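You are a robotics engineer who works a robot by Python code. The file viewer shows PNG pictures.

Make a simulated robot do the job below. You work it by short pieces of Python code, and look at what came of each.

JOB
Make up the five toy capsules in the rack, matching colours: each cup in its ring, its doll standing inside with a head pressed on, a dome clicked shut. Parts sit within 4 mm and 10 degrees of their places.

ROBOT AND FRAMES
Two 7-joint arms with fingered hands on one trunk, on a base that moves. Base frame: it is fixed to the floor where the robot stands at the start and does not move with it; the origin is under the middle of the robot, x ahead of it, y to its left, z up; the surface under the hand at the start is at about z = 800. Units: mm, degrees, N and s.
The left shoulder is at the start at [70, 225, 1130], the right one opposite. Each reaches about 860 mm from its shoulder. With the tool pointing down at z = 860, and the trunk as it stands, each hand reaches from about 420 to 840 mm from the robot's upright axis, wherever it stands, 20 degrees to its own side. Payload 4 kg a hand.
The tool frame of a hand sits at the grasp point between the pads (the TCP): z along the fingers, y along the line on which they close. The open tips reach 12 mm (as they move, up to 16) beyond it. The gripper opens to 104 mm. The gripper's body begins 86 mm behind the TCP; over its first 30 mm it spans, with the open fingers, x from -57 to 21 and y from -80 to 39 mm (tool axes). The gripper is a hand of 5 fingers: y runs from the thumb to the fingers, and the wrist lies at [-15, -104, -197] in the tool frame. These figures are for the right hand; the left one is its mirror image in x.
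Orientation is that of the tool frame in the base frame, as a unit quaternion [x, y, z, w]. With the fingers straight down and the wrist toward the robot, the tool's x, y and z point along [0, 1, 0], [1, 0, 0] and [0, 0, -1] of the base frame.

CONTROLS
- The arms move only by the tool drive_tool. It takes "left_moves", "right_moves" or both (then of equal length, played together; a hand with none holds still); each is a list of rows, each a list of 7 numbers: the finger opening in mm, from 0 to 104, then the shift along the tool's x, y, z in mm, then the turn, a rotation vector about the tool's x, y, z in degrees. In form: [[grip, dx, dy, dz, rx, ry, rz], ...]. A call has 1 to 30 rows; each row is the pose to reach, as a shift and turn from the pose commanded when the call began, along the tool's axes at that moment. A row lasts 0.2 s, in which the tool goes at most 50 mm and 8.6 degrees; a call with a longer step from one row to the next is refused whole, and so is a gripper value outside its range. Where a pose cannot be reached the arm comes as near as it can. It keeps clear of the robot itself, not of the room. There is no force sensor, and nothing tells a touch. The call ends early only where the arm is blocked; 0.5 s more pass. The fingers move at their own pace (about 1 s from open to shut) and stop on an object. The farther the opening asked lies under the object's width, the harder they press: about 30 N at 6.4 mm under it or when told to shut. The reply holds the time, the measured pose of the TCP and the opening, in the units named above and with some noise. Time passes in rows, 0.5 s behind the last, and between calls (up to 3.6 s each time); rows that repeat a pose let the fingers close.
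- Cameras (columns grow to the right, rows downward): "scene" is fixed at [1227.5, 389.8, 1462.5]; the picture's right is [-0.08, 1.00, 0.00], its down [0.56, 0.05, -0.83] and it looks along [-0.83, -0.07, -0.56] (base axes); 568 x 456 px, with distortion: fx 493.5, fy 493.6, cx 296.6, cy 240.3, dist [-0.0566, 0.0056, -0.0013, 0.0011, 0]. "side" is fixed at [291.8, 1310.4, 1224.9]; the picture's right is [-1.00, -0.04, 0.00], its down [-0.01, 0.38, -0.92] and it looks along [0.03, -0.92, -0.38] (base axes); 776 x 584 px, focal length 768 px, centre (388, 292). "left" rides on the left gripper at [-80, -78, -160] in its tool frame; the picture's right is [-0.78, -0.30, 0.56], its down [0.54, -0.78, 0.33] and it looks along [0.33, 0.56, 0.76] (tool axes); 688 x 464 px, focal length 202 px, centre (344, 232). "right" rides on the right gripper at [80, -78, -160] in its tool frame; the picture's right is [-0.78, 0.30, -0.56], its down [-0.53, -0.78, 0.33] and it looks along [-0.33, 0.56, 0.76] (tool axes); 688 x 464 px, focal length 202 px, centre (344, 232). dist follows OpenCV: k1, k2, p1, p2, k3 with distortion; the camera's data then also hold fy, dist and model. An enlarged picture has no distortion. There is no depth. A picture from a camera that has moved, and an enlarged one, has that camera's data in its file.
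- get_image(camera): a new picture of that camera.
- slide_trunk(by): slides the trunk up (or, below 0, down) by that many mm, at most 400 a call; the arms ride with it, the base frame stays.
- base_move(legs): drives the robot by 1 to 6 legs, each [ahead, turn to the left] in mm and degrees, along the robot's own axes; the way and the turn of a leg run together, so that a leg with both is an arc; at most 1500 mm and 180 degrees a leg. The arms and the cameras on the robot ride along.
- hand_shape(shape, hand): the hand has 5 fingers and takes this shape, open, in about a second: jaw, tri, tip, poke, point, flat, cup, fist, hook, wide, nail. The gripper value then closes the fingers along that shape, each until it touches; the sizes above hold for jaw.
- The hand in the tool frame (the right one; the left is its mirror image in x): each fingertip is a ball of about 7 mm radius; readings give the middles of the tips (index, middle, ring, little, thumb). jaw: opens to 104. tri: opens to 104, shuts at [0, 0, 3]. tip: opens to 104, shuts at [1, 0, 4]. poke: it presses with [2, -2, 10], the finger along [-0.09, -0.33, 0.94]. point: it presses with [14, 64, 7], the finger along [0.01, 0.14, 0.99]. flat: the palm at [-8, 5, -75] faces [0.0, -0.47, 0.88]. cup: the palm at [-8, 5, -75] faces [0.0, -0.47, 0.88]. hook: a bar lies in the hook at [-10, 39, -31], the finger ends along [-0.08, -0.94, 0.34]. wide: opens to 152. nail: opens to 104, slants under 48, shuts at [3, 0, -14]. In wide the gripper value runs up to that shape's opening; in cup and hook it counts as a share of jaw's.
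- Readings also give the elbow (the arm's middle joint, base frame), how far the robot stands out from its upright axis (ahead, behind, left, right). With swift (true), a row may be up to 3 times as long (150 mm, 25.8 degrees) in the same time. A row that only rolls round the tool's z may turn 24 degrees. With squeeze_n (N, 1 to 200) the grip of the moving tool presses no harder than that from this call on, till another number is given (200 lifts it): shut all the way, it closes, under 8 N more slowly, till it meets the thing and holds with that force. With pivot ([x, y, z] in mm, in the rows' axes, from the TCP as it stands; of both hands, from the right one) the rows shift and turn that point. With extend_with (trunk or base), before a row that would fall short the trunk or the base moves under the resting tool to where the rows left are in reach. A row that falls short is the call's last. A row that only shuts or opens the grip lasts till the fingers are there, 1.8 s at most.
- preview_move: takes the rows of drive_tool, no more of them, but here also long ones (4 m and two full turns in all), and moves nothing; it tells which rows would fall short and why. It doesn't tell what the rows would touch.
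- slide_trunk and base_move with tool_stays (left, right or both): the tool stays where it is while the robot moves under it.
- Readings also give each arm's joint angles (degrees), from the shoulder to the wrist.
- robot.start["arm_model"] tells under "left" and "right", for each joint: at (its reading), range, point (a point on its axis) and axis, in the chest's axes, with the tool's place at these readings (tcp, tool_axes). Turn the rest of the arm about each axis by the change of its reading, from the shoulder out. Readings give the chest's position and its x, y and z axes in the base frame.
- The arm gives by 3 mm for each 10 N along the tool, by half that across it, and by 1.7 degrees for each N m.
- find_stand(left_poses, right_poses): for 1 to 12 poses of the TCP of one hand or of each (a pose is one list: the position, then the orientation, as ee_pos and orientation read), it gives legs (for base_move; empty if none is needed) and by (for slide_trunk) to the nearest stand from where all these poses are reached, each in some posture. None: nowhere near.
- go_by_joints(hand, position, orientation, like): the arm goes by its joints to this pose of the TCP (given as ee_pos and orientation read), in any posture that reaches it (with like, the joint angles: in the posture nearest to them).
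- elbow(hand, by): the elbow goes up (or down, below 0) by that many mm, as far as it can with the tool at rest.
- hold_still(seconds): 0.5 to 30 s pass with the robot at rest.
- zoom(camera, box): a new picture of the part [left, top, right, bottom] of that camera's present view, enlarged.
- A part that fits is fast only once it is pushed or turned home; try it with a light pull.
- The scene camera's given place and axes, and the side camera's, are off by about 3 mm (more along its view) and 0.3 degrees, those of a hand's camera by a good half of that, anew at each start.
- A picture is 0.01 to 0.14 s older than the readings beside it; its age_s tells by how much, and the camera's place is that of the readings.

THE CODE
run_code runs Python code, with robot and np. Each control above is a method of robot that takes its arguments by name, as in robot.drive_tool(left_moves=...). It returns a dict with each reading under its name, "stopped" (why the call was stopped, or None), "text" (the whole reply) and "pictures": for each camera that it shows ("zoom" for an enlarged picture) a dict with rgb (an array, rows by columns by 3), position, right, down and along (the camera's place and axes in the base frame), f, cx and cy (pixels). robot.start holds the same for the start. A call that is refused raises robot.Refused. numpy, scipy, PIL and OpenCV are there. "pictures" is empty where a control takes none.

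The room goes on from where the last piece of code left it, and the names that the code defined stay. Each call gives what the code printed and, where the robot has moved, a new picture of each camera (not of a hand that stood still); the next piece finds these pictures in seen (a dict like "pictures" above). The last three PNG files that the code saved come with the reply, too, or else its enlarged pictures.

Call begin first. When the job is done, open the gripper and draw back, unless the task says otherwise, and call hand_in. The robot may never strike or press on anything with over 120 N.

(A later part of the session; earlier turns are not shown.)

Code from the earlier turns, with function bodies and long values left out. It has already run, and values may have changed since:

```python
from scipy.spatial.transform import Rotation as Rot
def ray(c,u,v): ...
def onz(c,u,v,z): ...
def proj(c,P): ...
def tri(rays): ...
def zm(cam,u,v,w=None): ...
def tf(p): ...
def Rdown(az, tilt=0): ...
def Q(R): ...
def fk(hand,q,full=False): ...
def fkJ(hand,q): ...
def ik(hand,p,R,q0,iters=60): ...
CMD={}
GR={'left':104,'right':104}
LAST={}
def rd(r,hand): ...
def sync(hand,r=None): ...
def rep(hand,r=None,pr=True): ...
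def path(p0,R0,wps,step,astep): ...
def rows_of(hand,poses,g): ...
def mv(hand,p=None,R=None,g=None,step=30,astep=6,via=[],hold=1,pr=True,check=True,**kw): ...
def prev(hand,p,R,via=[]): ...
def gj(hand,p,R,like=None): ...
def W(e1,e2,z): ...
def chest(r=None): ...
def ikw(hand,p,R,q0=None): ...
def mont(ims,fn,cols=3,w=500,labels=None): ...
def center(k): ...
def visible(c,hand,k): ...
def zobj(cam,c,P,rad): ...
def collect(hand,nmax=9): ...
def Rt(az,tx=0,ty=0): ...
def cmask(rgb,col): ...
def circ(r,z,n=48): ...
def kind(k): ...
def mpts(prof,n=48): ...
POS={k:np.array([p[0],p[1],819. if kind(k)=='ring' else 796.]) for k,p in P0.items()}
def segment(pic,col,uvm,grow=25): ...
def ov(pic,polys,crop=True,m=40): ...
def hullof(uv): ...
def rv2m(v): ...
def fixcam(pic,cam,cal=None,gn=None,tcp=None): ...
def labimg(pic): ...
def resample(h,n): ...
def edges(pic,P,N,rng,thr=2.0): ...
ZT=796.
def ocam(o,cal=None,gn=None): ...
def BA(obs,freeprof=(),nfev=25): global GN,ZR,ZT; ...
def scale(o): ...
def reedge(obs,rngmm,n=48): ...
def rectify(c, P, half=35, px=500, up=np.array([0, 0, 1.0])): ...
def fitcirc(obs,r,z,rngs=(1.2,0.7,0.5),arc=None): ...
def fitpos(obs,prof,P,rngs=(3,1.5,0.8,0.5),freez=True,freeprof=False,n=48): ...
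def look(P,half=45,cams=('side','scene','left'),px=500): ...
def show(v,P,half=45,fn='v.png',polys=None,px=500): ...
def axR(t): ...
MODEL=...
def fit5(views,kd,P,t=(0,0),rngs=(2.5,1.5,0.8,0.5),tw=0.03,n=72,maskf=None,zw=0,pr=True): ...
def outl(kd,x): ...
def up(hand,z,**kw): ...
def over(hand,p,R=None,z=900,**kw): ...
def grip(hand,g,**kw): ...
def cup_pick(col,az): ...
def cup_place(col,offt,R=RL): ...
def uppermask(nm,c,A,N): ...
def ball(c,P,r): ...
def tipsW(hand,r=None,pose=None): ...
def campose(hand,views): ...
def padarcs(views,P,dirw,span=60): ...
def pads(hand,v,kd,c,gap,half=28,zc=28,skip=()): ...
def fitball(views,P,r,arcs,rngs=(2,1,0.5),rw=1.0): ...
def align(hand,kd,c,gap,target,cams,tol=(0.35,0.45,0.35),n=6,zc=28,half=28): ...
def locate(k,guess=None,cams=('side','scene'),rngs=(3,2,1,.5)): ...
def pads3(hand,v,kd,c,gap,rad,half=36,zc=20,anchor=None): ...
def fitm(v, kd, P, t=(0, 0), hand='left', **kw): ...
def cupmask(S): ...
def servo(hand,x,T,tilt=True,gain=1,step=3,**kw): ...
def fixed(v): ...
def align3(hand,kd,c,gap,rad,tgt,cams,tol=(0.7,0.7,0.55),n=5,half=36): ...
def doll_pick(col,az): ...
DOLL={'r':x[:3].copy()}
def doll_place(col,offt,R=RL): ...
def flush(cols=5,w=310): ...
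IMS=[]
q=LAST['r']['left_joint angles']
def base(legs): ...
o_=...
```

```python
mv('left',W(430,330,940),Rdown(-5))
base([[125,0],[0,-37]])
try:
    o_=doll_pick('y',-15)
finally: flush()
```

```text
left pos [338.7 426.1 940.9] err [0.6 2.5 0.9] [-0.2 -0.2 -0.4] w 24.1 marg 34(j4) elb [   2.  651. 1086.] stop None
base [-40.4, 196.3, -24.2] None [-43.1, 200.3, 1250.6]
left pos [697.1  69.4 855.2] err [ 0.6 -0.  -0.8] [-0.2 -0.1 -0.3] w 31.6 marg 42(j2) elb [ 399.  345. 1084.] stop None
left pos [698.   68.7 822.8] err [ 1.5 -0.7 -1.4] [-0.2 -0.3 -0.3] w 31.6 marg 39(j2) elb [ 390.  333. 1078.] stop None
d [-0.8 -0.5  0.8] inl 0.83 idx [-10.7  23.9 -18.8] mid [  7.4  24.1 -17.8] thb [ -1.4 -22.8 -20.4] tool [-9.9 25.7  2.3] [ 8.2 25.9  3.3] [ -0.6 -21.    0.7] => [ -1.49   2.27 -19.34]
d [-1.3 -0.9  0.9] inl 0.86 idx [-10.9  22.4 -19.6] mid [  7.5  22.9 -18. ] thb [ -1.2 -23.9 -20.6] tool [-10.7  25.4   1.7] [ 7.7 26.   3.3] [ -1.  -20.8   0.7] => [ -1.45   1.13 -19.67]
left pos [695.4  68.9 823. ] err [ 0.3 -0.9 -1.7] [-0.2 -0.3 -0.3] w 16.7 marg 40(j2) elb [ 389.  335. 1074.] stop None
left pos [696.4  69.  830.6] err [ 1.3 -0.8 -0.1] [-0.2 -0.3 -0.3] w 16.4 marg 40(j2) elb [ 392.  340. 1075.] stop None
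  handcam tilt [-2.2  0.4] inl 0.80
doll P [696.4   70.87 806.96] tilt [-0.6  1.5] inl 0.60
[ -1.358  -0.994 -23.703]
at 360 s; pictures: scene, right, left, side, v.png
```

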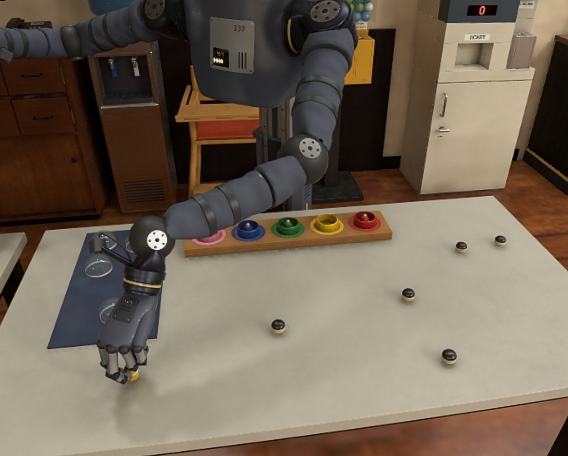

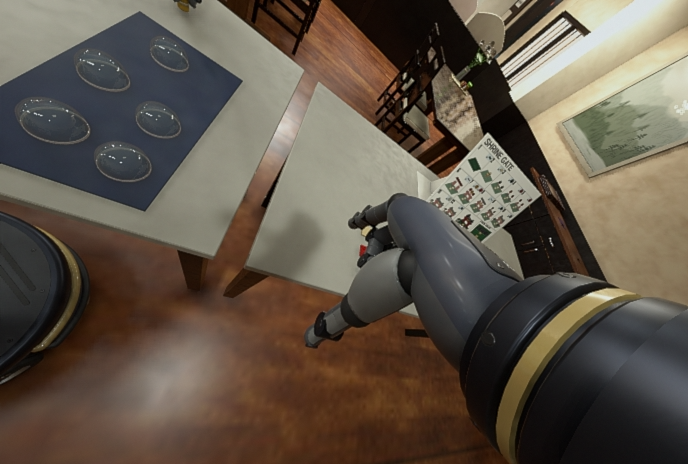

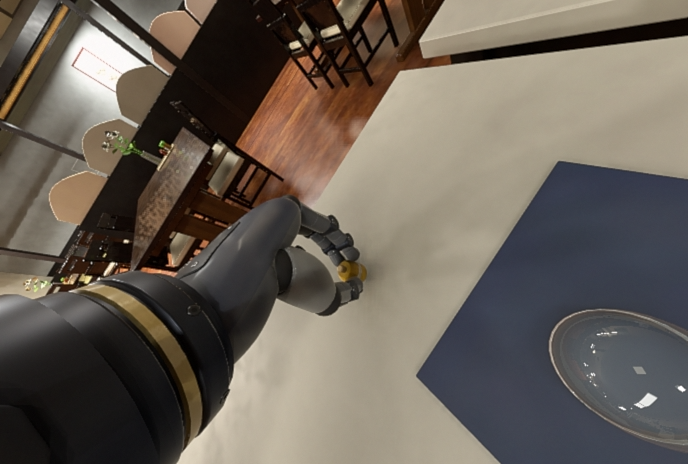

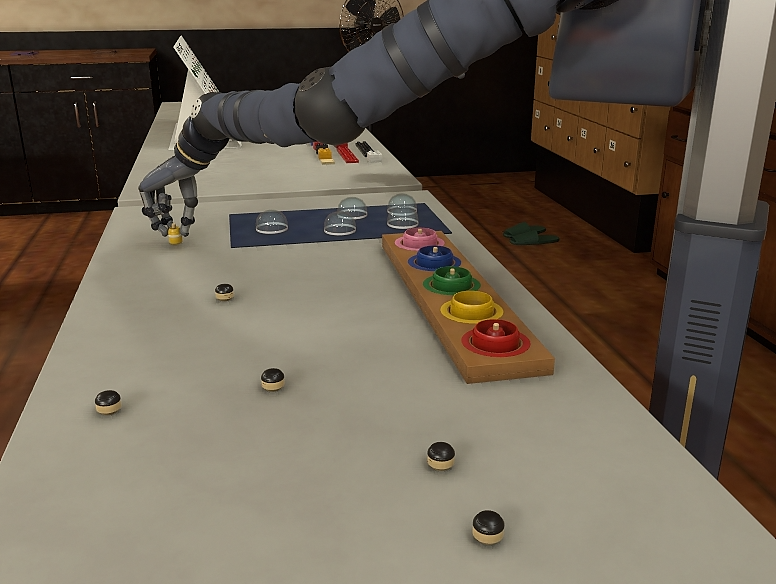

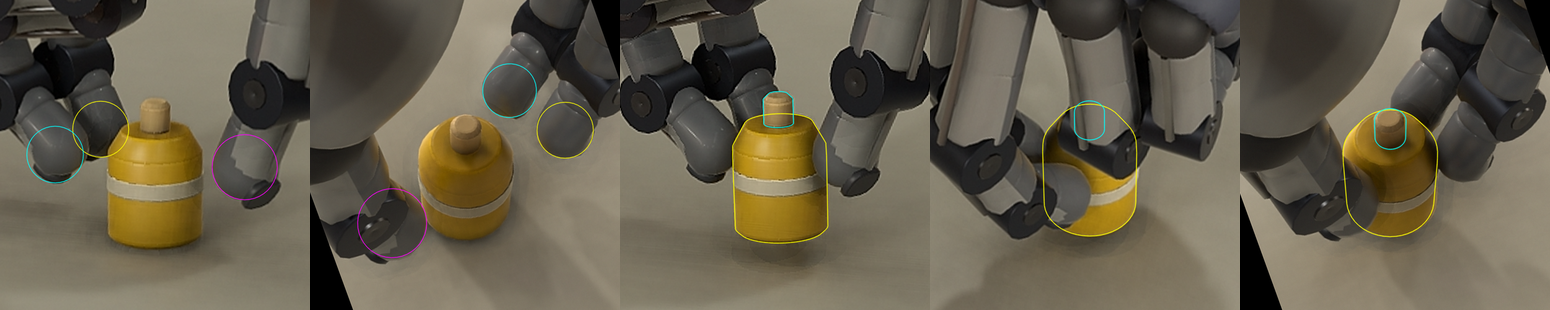

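```python
over('left',[500,130,910],Rdown(-47),z=910,step=25)
base([[0,37],[-128,0]])
try:
    doll_place('y',o_)
finally: flush()
```

```text
left pos [499.2 129.2 907.6] err [-0.8 -0.8 -2.4] [-0.4 -0.2  0.2] w 16.4 marg 31(j4) elb [ 360.  520. 1088.] stop None
base [-167.1, 169.1, 12.7] None [-164.2, 170.9, 1248.7]
left pos [210.  384.4 870.7] err [-2.2 -1.5  1.9] [-0.3 -0.4  0.2] w 17.1 marg 19(j4) elb [ -82.  684. 1083.] stop None
  handcam tilt [-0.8 -0.2] inl 0.80
doll P [213.56 388.09 848.98] tilt [-0.6  0. ] inl 0.60
err [-0.227  1.542  3.914]
doll P [214.48 386.07 831.93] tilt [-0.2  0.2] inl 0.61 n 148
doll P [213.66 385.91 829.69] tilt [-0.1  0.2] inl 0.69 n 137
err [-0.125 -0.629  0.626]
doll P [213.76 386.48 829.47] tilt [-0.   0.3] inl 0.65 n 137
err [-0.022 -0.064  0.404]
left pos [212.4 383.2 852. ] err [ 0.5 -1.9  2.3] [-0.5 -0.2  0.3] w 22.8 marg 22(j4) elb [ -81.  678. 1071.] stop None
left pos [210.9 383.7 896.3] err [-1.  -1.4  1.6] [-0.4 -0.5  0.4] w 24.7 marg 16(j4) elb [ -74.  688. 1090.] stop None
doll P [213.34 386.94 812.99] tilt [0.2 0.1] inl 0.76 n 105
SEATED? [-0.444  0.394  3.923]
at 375 s; pictures: scene, right, left, side, v.png
```

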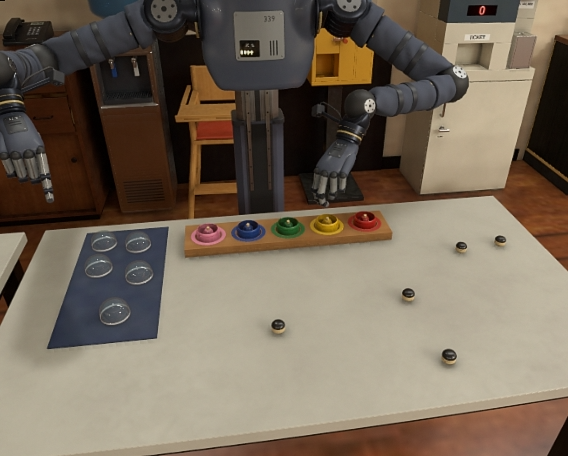

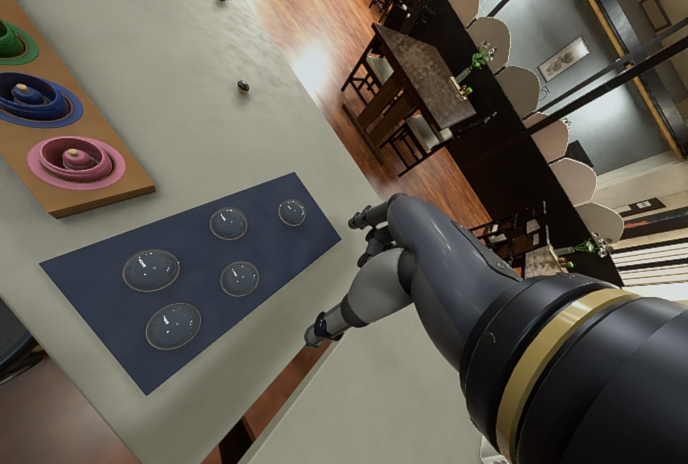

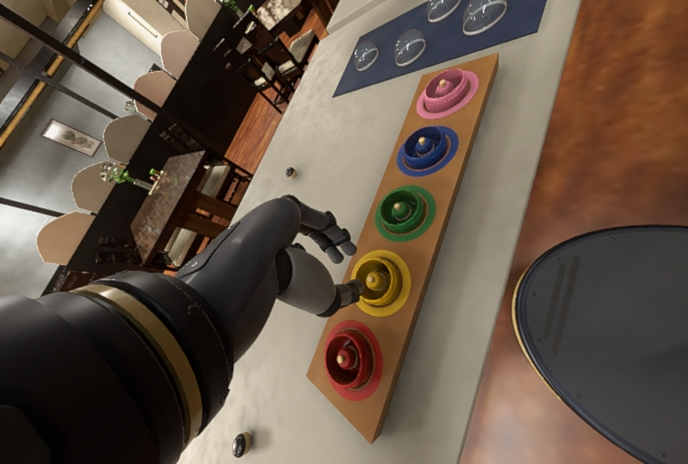

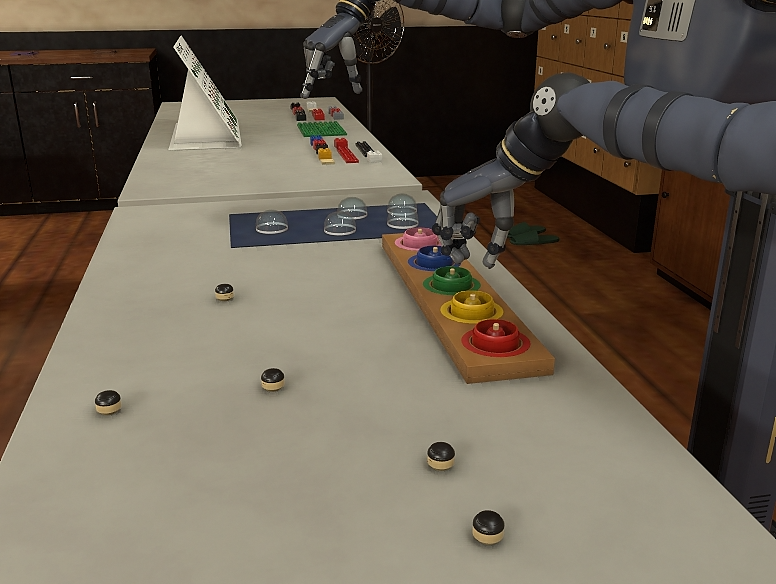

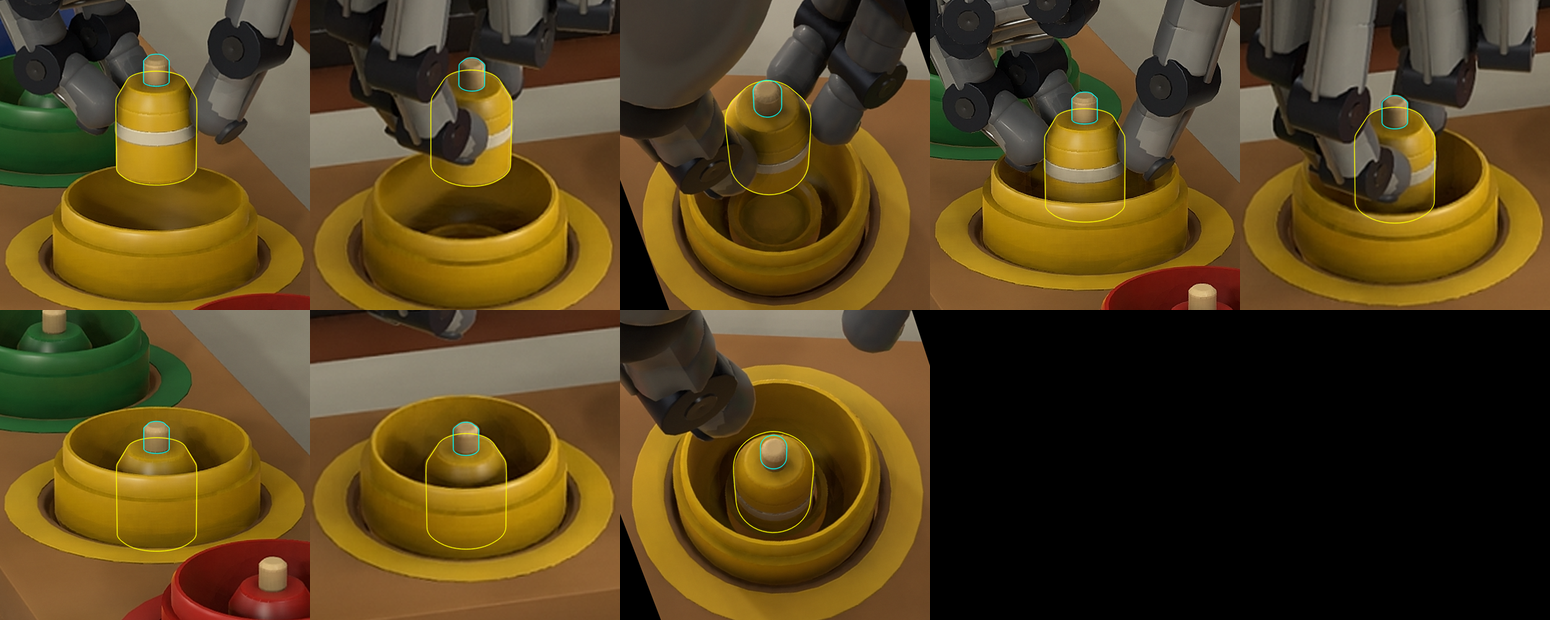

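```python
def head_pick(k,az,sq=4):
    c=POS[k];R=Rdown(az);g0=c+R@[-1.3,-1.3,0]
    t=prev('left',g0+[0,0,15],R,via=[(g0+[0,0,90],R)]);assert t.startswith('every'),t
    over('left',g0+[0,0,50],R,z=900,g=36)
    mv('left',g0+[0,0,16.5],step=6,hold=2)
    e,ims=align3('left','head',c,36,12.6,(-1.2,0.6,-12.0),('side','left'),half=36);IMS.extend(ims);assert np.abs(e).max()<1.2,e
    r=grip('left',0,squeeze_n=sq);robot.hold_still(seconds=1)
    r=mv('left',CMD['left'][0]+[0,0,8],step=2,hold=2)
    P=c+[0,0,20];v=look(P,36);x,inl=fitm(v,'head',c+[0,0,8]);IMS.extend(show(v,P,36,polys=outl('head',x)))
    offt=CMD['left'][1].T@(CMD['left'][0]-x[:3]);print(offt)
    assert inl>0.35 and np.abs(x[3:]).max()<6 and x[2]>ZT+4
    return offt
try:
    o_=head_pick('h2',-15)
finally: flush(3,500)
```

```text
left pos [258.9 697.8 853. ] err [-2.9 -3.1  2. ] [-0.5 -0.5  0.4] w 37.3 marg 59(j4) elb [-130.  722. 1159.] stop None
left pos [260.4 699.5 817.3] err [-1.4 -1.4 -0.2] [-0.5 -0.3  0.4] w 37.3 marg 64(j4) elb [-123.  716. 1137.] stop None
d [-0.3  0.7  0.7] inl 0.79 idx [-11.1  24.3 -13.3] mid [  5.5  23.4 -13.2] thb [ -3.4 -26.1 -13.4] tool [-8.5 27.7  1.3] [ 8.2 26.8  1.3] [ -0.8 -22.7   1.1] => [ -3.07   0.28 -13.32]
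d [ 0.3 -0.8 -0.7] inl 0.80 idx [ -9.5  25.7 -12.2] mid [  7.2  24.8 -12.1] thb [ -1.8 -24.7 -12.2] tool [-8.6 27.8  1.4] [ 8.1 26.9  1.4] [ -0.9 -22.7   1.4] => [ -1.46   1.67 -12.18]
d [-0.2  0.1  0.4] inl 0.80 idx [ -9.3  24.  -12. ] mid [  7.2  23.1 -11.8] thb [ -1.5 -26.5 -12.1] tool [-8.6 27.6  1.5] [ 7.9 26.6  1.7] [ -0.8 -22.9   1.4] => [ -1.27  -0.07 -12.01]
left pos [260.3 701.8 815.8] err [-1.5 -1.2 -0.2] [-0.5 -0.3  0.4] w 21.6 marg 64(j4) elb [-117.  713. 1135.] stop None
left pos [261.8 701.7 823.2] err [ 0.  -1.3 -0.8] [-0.5 -0.5  0.4] w 21.8 marg 63(j4) elb [-123.  717. 1137.] stop None
  handcam tilt [-2.5  2.5] inl 0.79
head P [263.76 701.32 809.86] tilt [-0.8  0.4] inl 0.42
[  1.14   -2.338 -14.176]
at 385 s; pictures: scene, left, side, v.png
```

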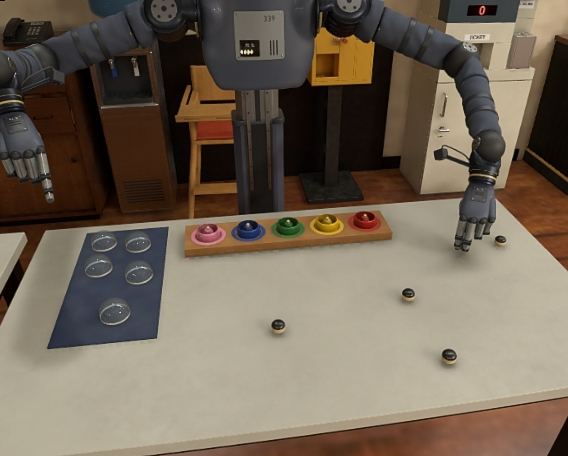

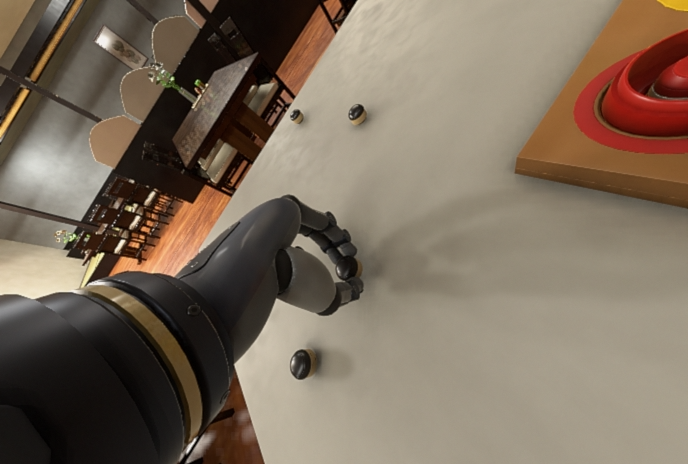

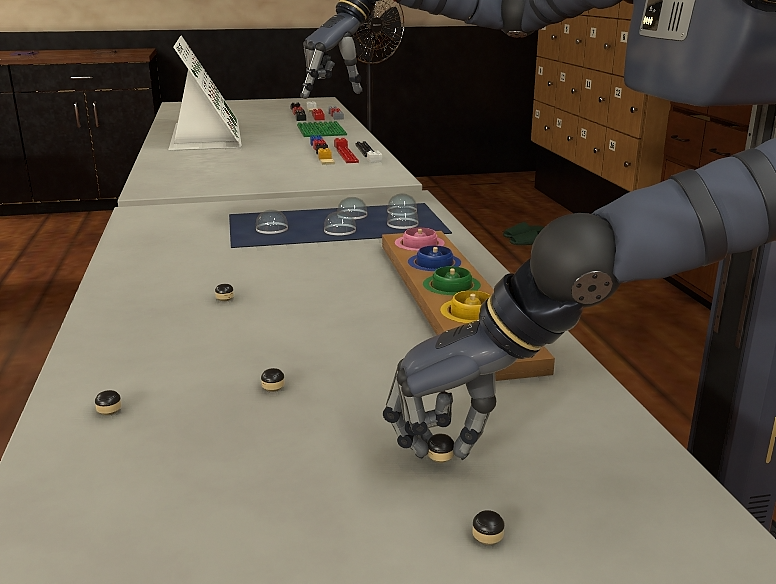

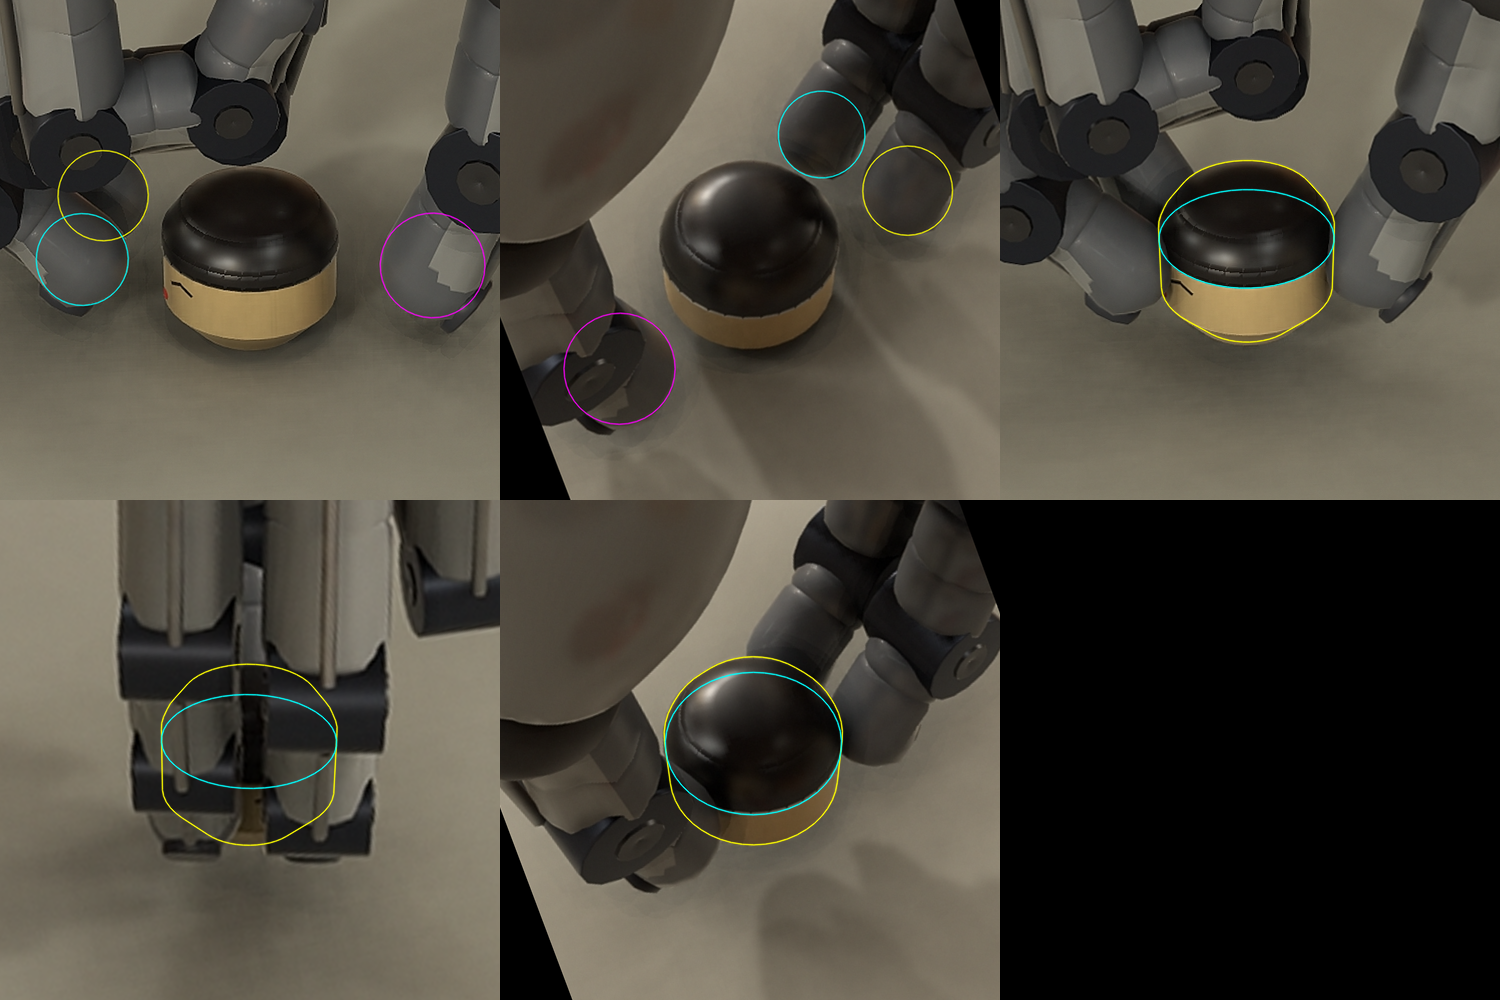

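```python
MODEL['head']=dict(prof=[(8.0,0),(12.42,4.9),(12.45,12.9),(12.75,13.1),(12.7,15.2),(12.1,16.6),(9.95,19.85),(4,21.5)],circ=[(12.65,13,'near'),(12.42,4.9,'near')])
for k in ['h1','h3','h5']:
    v=look(POS[k]+[0,0,11],22,('side','scene'));xx,_=fit5(v,'head',POS[k]);print(xx[:3]-POS[k]);IMS.extend(show(v,POS[k]+[0,0,11],22,polys=outl('head',xx)))
mont(IMS,'l.png',6,260);IMS.clear()
def look3(P,col,half=48,hand='left'):
    v=look(P,half,('side','scene'))
    c=fixcam(robot.get_image(camera=hand)['pictures'][hand],hand)
    Rg=POS['ring_'+col];v[hand]=fixcam(zobj(hand,c,(Rg*2+P)/3,46),hand)
    xl,il=fit5({hand:v[hand]},'ring',Rg,tw=30,pr=False,rngs=(3,1.5,.8,.5),zw=0.3);d=xl[:3]-Rg
    assert np.abs(d).max()<4,d
    v[hand]['position']=v[hand]['position']-d;print('  anchor',d.round(1),'inl %.2f'%il)
    return v
RH=Rdown(-40)
D=DOLL['r'];T=D+[0,0,37]
over('left',T+RH@o_,RH,z=890,step=20,hold=2)
P=T+[0,0,3];v=look3(P,'r');x,inl=fit5(v,'head',T,rngs=(3.5,2.5,1.5,.8,.5));print('err',x[:3]-T)
for ks in [('side','scene'),('side','left'),('scene','left')]: fit5({k:v[k] for k in ks},'head',x[:3],x[3:],rngs=(1,.5))
show(v,P,34,polys=lambda cc:outl('head',x)(cc)+outl('doll',np.r_[D,0,0])(cc)[1:]);
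```

```text
head P [228.41 801.2  801.06] tilt [-0.  -1.3] inl 0.77 n 240
[0.269 0.025 0.053]
head P [445.66 559.93 800.97] tilt [ 0.2 -1.5] inl 0.83 n 240
[ 0.307  0.065 -0.035]
head P [558.31 305.8  801.01] tilt [0.1 0. ] inl 0.76 n 240
[-0.045 -0.003 -0.002]
left pos [191.3 478.5 865.6] err [ 0.2 -1.9  1.3] [-0.2 -0.5  0.1] w 20.1 marg 25(j4) elb [-132.  719. 1148.] stop None
  anchor [-0.2  0.1 -0.7] inl 0.85
head P [193.11 479.41 851.34] tilt [ 1.9 -0.2] inl 0.63 n 295
err [0.929 1.431 1.256]
head P [193.09 479.43 851.31] tilt [ 1.9 -0.3] inl 0.60 n 201
head P [192.9  479.11 851.38] tilt [0.3 0.8] inl 0.70 n 193
head P [193.38 479.19 851.34] tilt [ 1.1 -1.2] inl 0.60 n 191
at 389 s; pictures: scene, left, side, l.png, v.png
```

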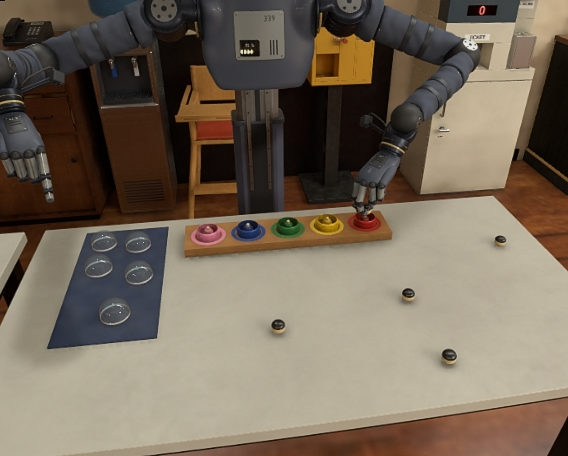

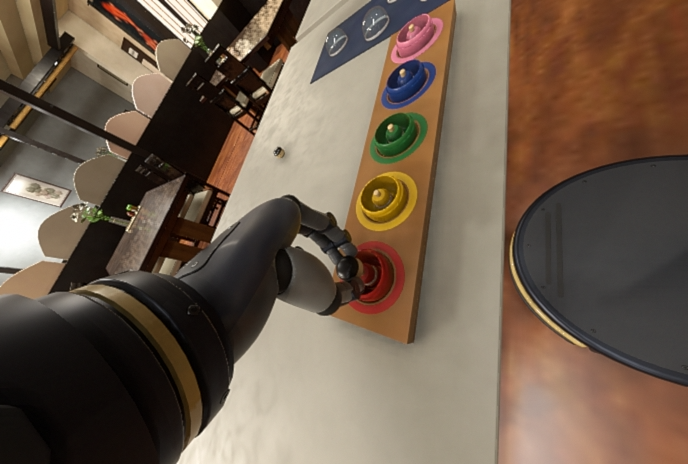

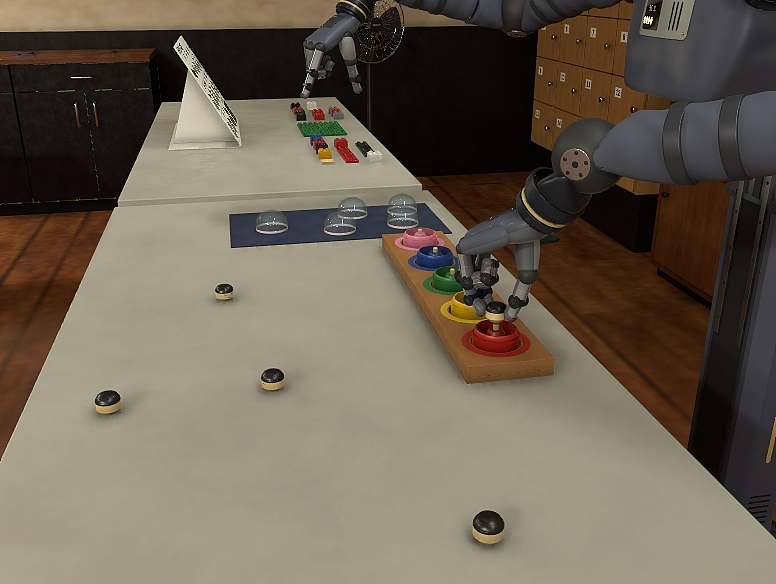

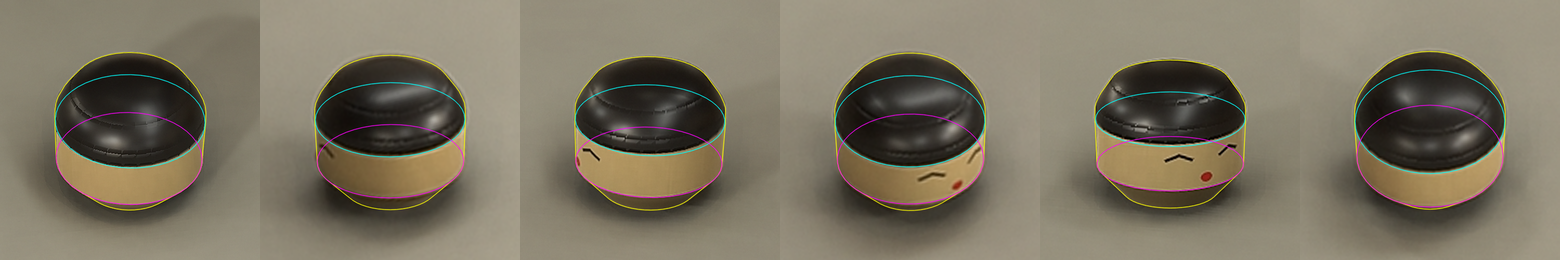

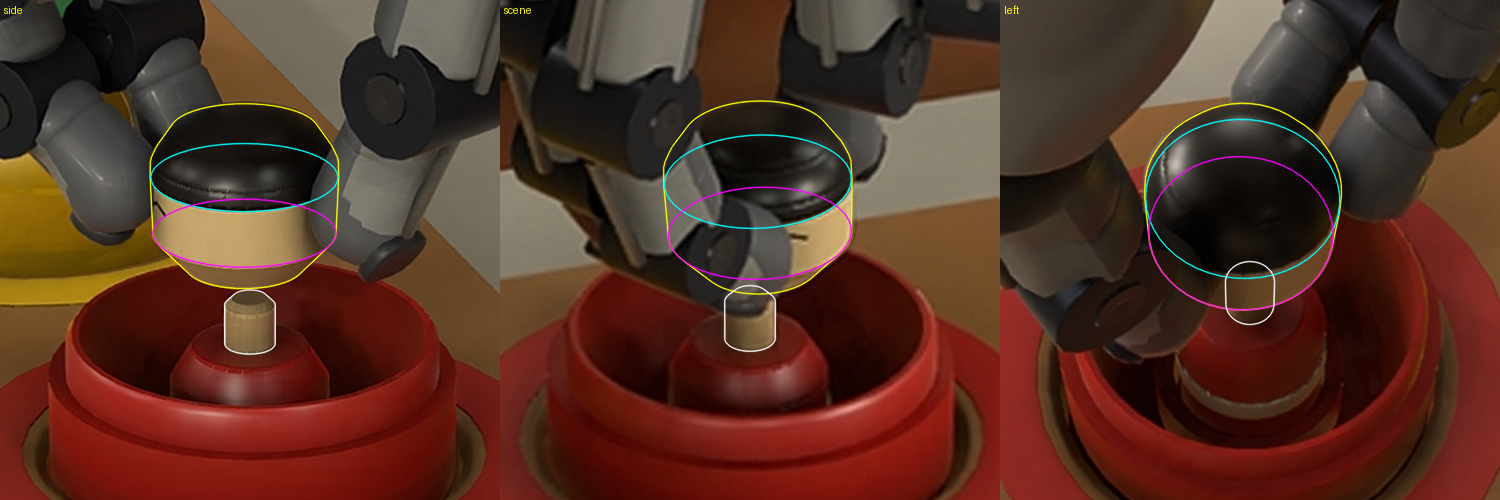

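```python
def center_on(kd,col,x,T,tol=0.45,ztol=0.9,n=7,dz=3,half=34,**kw):
    P=T+[0,0,dz]
    for i in range(n):
        servo('left',x,T,tilt=False,gain=0.9 if i else 1,pr=False)
        v=look3(P,col);x,inl=fit5(v,kd,T,x[3:],tw=0.3,**kw);e=x[:3]-T;print('err',e);assert inl>0.35 and np.abs(e).max()<3
        if np.hypot(*e[:2])<tol and abs(e[2])<ztol: break
    else: raise RuntimeError('not centred')
    return x,v
T=D+[0,0,34.2]
x,v=center_on('head','r',x,T,ztol=0.7);P=D+[0,0,36]
IMS.extend(show(v,P,34,polys=outl('head',x)))
for dz in [3,3,2.5]:
    mv('left',CMD['left'][0]-[0,0,dz],step=1,hold=1)
    v=look3(P,'r');x,inl=fit5(v,'head',x[:3]-[0,0,dz],x[3:],tw=0.3);print('rel doll',x[:3]-D);IMS.extend(show(v,P,34,polys=outl('head',x)))
flush(6,260)
```

```text
anchor [ 0.  -0.3 -0.4] inl 0.88
head P [191.2  478.15 846.31] tilt [ 1.7 -0.4] inl 0.62 n 293
err [-0.986  0.175 -0.975]
  anchor [-0.6  0.3 -0.3] inl 0.85
head P [192.53 478.01 848.03] tilt [ 1.4 -0. ] inl 0.58 n 292
err [0.343 0.038 0.742]
  anchor [ 0.3 -0.9  0.3] inl 0.89
head P [191.49 477.89 847.03] tilt [ 1.5 -0.3] inl 0.63 n 294
err [-0.694 -0.088 -0.26 ]
  anchor [ 0.3 -0.5 -0. ] inl 0.86
head P [192.74 478.04 846.72] tilt [ 1.6 -0.5] inl 0.63 n 290
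err [ 0.555  0.06  -0.565]
  anchor [ 0.4 -0.5  0.1] inl 0.84
head P [192.84 478.01 846.75] tilt [ 1.6 -0.6] inl 0.62 n 289
err [ 0.657  0.034 -0.537]
  anchor [ 0.1 -1.6 -0.6] inl 0.88
head P [191.72 477.66 847.86] tilt [ 1.3 -0.5] inl 0.62 n 289
err [-0.46  -0.311  0.578]
  anchor [-0.5  0.6 -0.6] inl 0.91
head P [191.56 477.67 847.07] tilt [ 1.3 -0.7] inl 0.63 n 288
err [-0.629 -0.304 -0.218]
Traceback (most recent call last):
  File "code52", line 10, in <module>
    x,v=center_on('head','r',x,T,ztol=0.7);P=D+[0,0,36]
        ~~~~~~~~~^^^^^^^^^^^^^^^^^^^^^^^^^
  File "code52", line 7, in center_on
    else: raise RuntimeError('not centred')
          ^^^^^^^^^^^^^^^^^^^^^^^^^^^^^^^^^
RuntimeError: not centred
at 393 s; pictures: scene, left, side, 899_zoom.png, 900_zoom.png, 902_zoom.png
```

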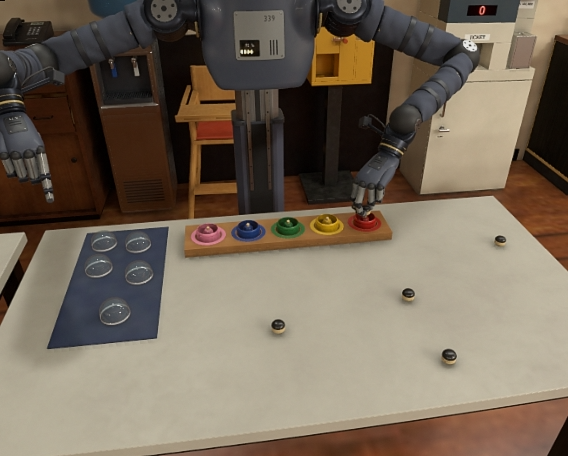

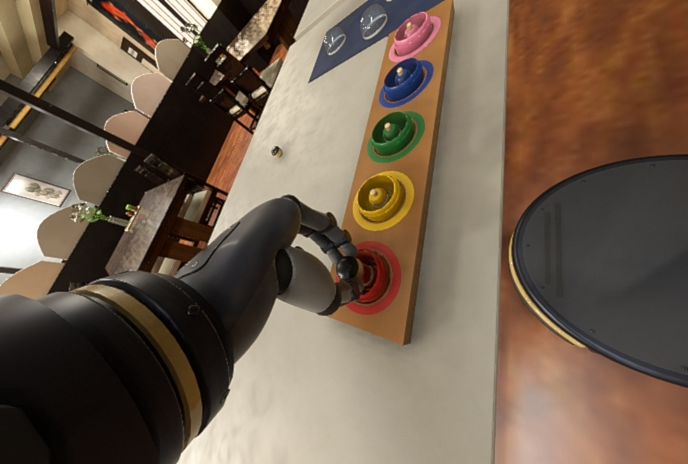

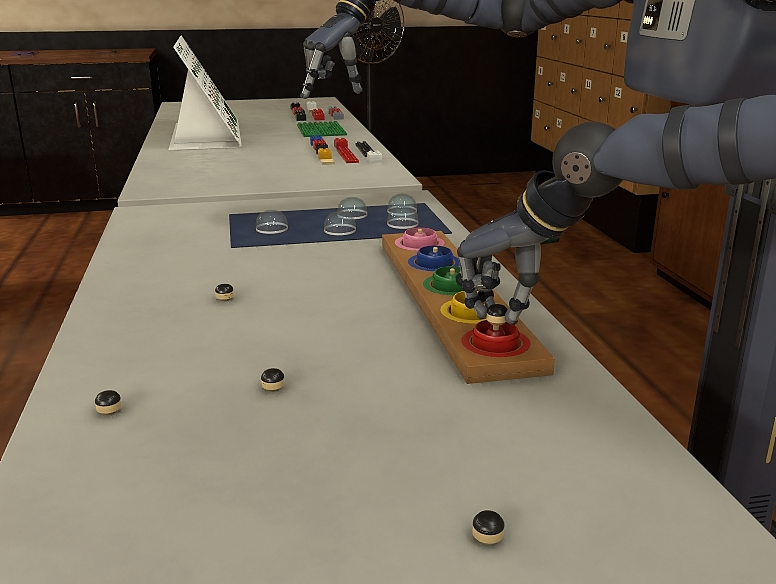

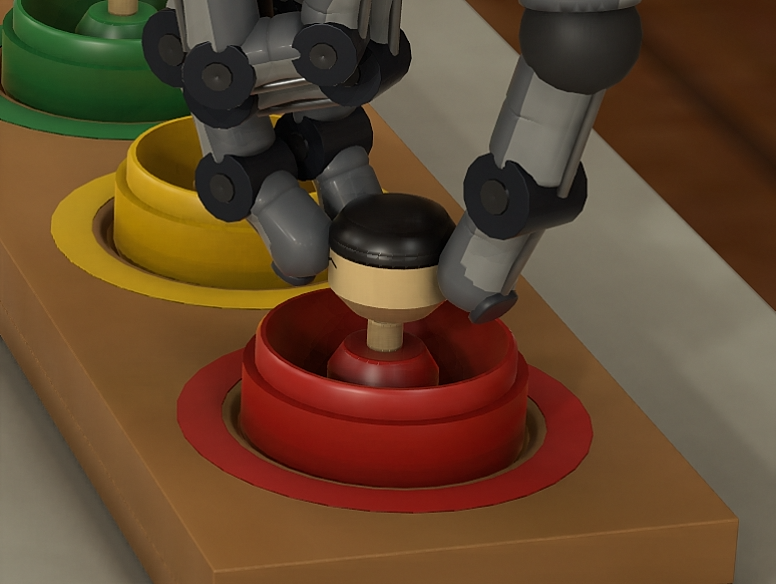

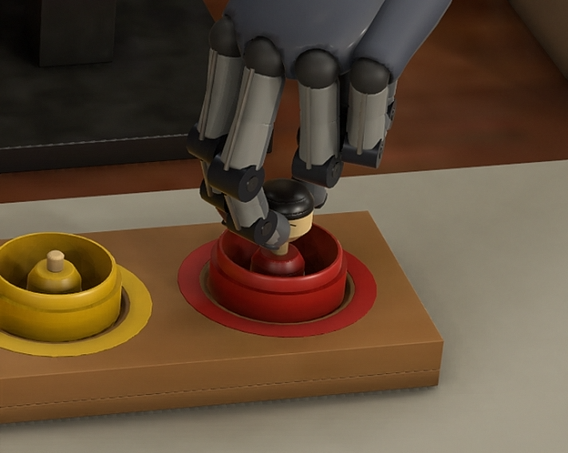

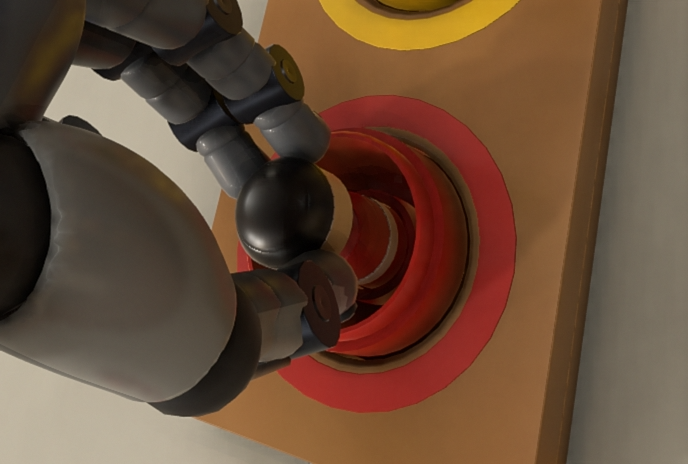

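```python
P=D+[0,0,36];v=look3(P,'r');x,inl=fit5(v,'head',T,(1,0),tw=0.3)
for i,dz in enumerate([3,3,2.2]):
    mv('left',CMD['left'][0]+[0.35*(i==0),0.15*(i==0),-dz],step=1,hold=1)
    v=look3(P,'r');x,inl=fit5(v,'head',x[:3]-[0,0,dz],x[3:],tw=0.3);print('rel doll',x[:3]-D);IMS.extend(show(v,P,34,polys=outl('head',x)))
flush(3,450)
```

```text
anchor [-0.6  0.6 -0.6] inl 0.88
head P [191.49 477.63 847.08] tilt [ 1.2 -0.4] inl 0.64 n 288
left pos [190.6 477.1 859.5] err [-0.5 -2.1  1.4] [-0.2 -0.5  0.1] w 20.1 marg 26(j4) elb [-132.  717. 1142.] stop None
  anchor [-0.2 -0.  -0.5] inl 0.91
head P [192.7  478.01 845.16] tilt [1.2 0. ] inl 0.67 n 292
rel doll [ 0.519  0.039 32.07 ]
left pos [189.3 477.4 855.8] err [-1.8 -1.8  0.7] [-0.1 -0.4  0.1] w 19.9 marg 26(j4) elb [-133.  719. 1140.] stop None
  anchor [-0.9  1.2  0. ] inl 0.90
head P [191.65 477.43 843.96] tilt [0.9 0.2] inl 0.59 n 294
rel doll [-0.535 -0.549 30.873]
left pos [189.5 478.1 854.6] err [-1.6 -1.1  1.7] [-0.1 -0.4  0.1] w 19.9 marg 26(j4) elb [-131.  716. 1139.] stop None
  anchor [-0.2 -0.7 -1.1] inl 0.86
head P [192.26 477.25 843.81] tilt [0.8 0.9] inl 0.60 n 301
rel doll [ 0.078 -0.728 30.726]
at 396 s; pictures: scene, left, side, v.png
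```

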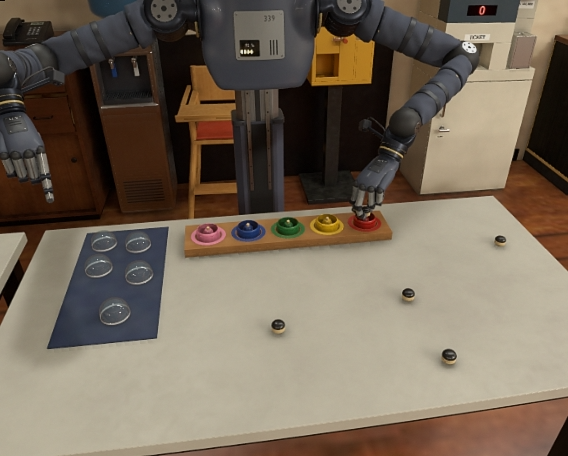

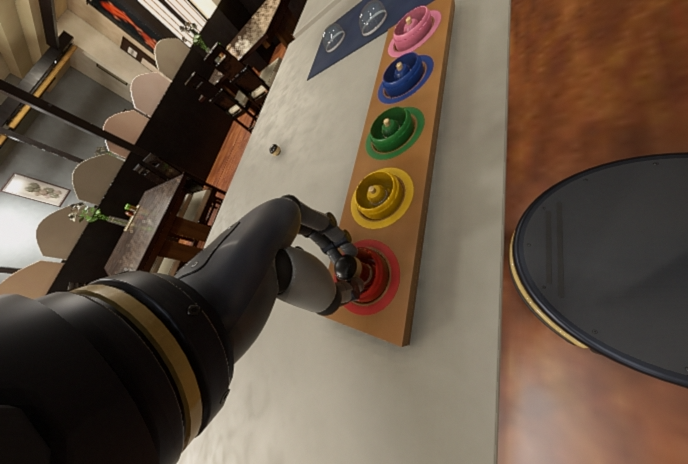

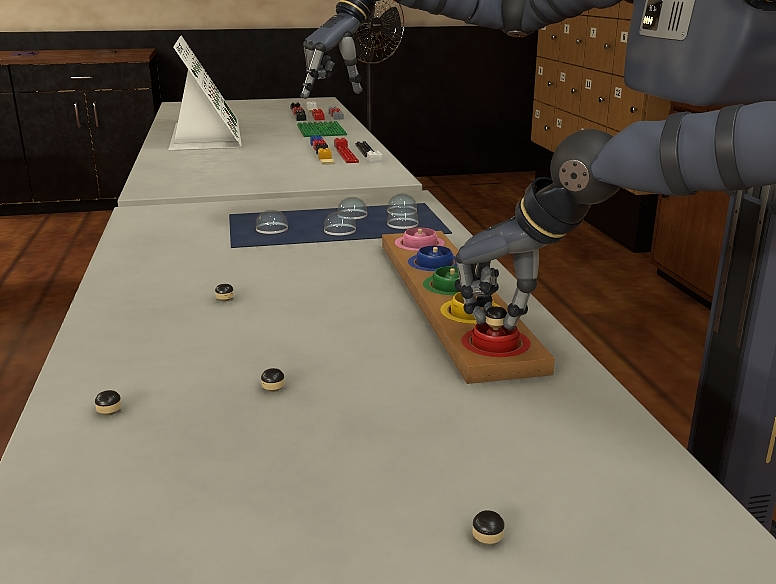

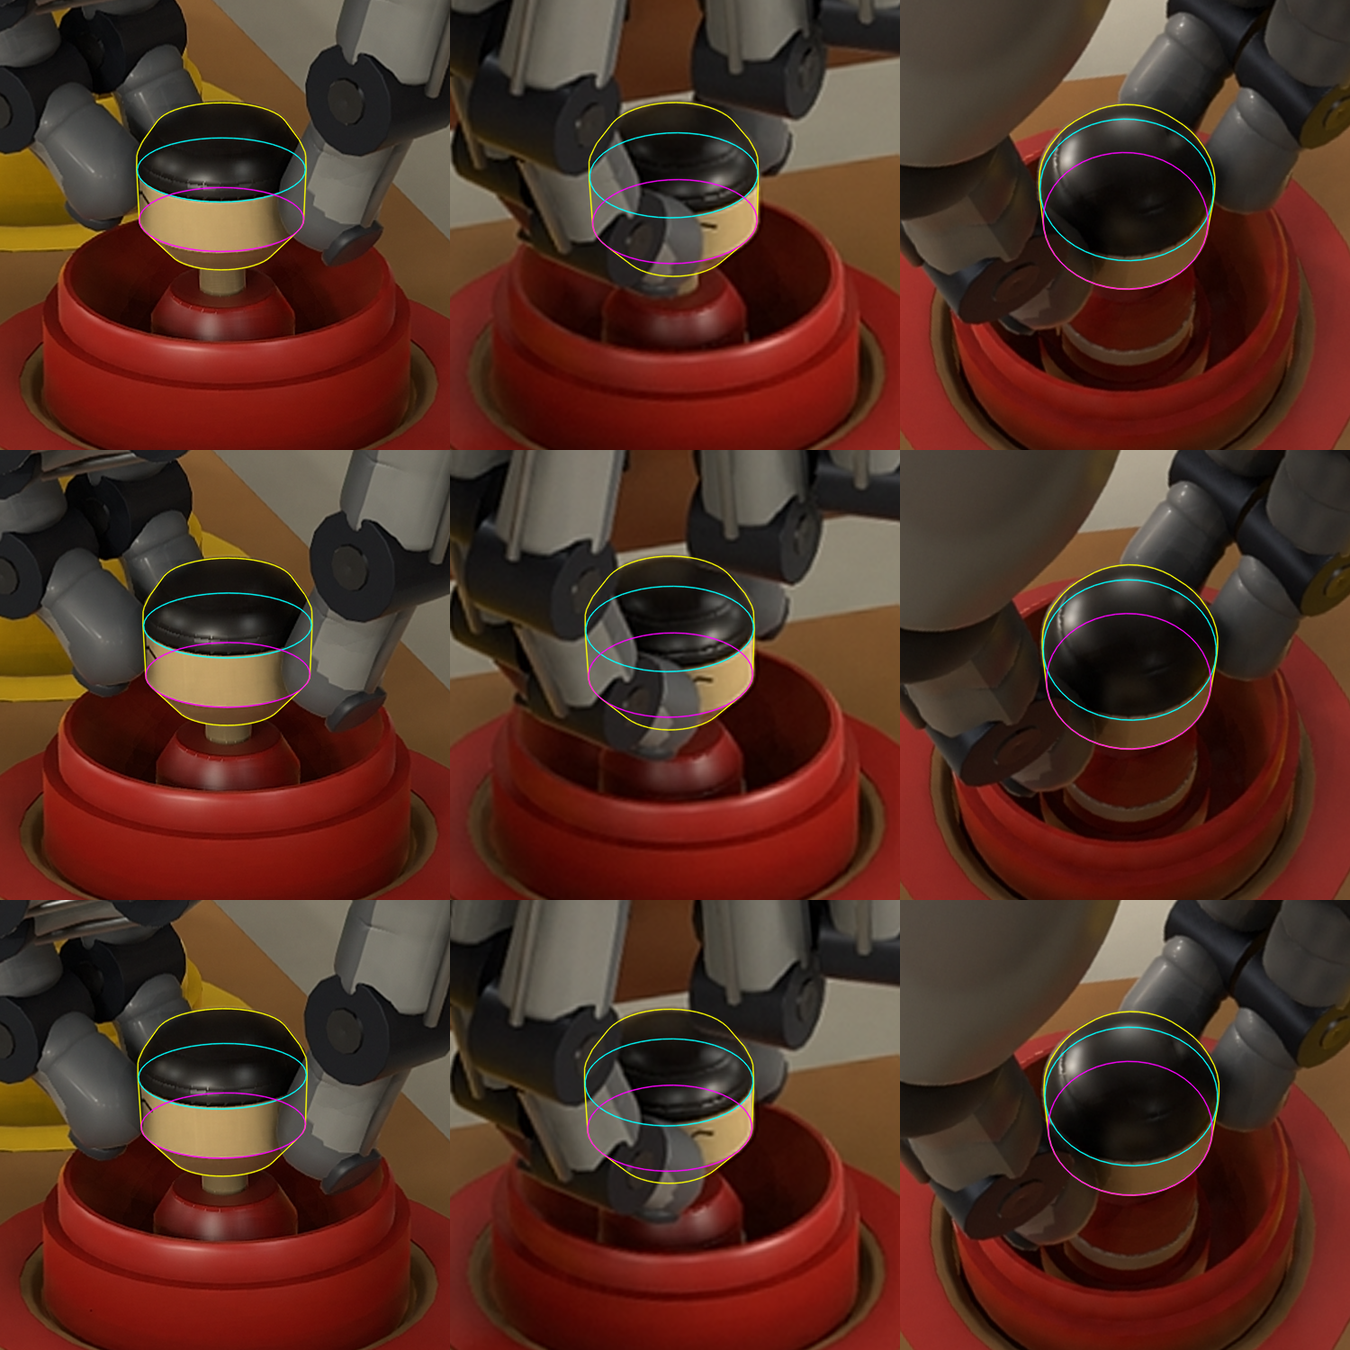

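```python
mv('left',CMD['left'][0]+[0,0,1],step=1,hold=0)
grip('left',32)
mv('left',CMD['left'][0]+[0,0,60],step=8)
v=look(P,34,('side','scene'));x,inl=fit5(v,'head',D+[0,0,30.7]);print('rel doll',x[:3]-D);IMS.extend(show(v,P,34,polys=outl('head',x)))
r=robot.hand_shape(shape='poke',hand='left');LAST['r']=r;print(r['left_width'],r['left_fingertips']);GR['left']=104
Pp=CMD['left'][0]+[0,0,10];v=look(Pp,50);IMS.extend(show(v,Pp,50))
flush(3,500)
```

```text
left pos [189.2 477.9 854.6] err [-1.9 -1.3  0.7] [-0.1 -0.4  0.1] w 19.9 marg 26(j4) elb [-131.  716. 1139.] stop None
left pos [189.4 477.9 854.3] err [-1.7 -1.3  0.4] [-0.1 -0.4  0.1] w 32.3 marg 26(j4) elb [-131.  716. 1139.] stop None
left pos [190.3 477.9 914.8] err [-0.8 -1.3  0.9] [-0.2 -0.5  0.1] w 32.4 marg 20(j4) elb [-138.  727. 1163.] stop None
head P [191.94 477.45 844.02] tilt [0.2 0. ] inl 0.75 n 240
rel doll [-0.249 -0.528 30.933]
0.1 [[-1.6, 8.3, 5.0], [9.3, -2.8, -45.4], [25.1, -7.4, -48.7], [37.5, -9.3, -56.5], [-11.3, 0.9, -38.9]]
at 401 s; pictures: scene, left, side, v.png
```

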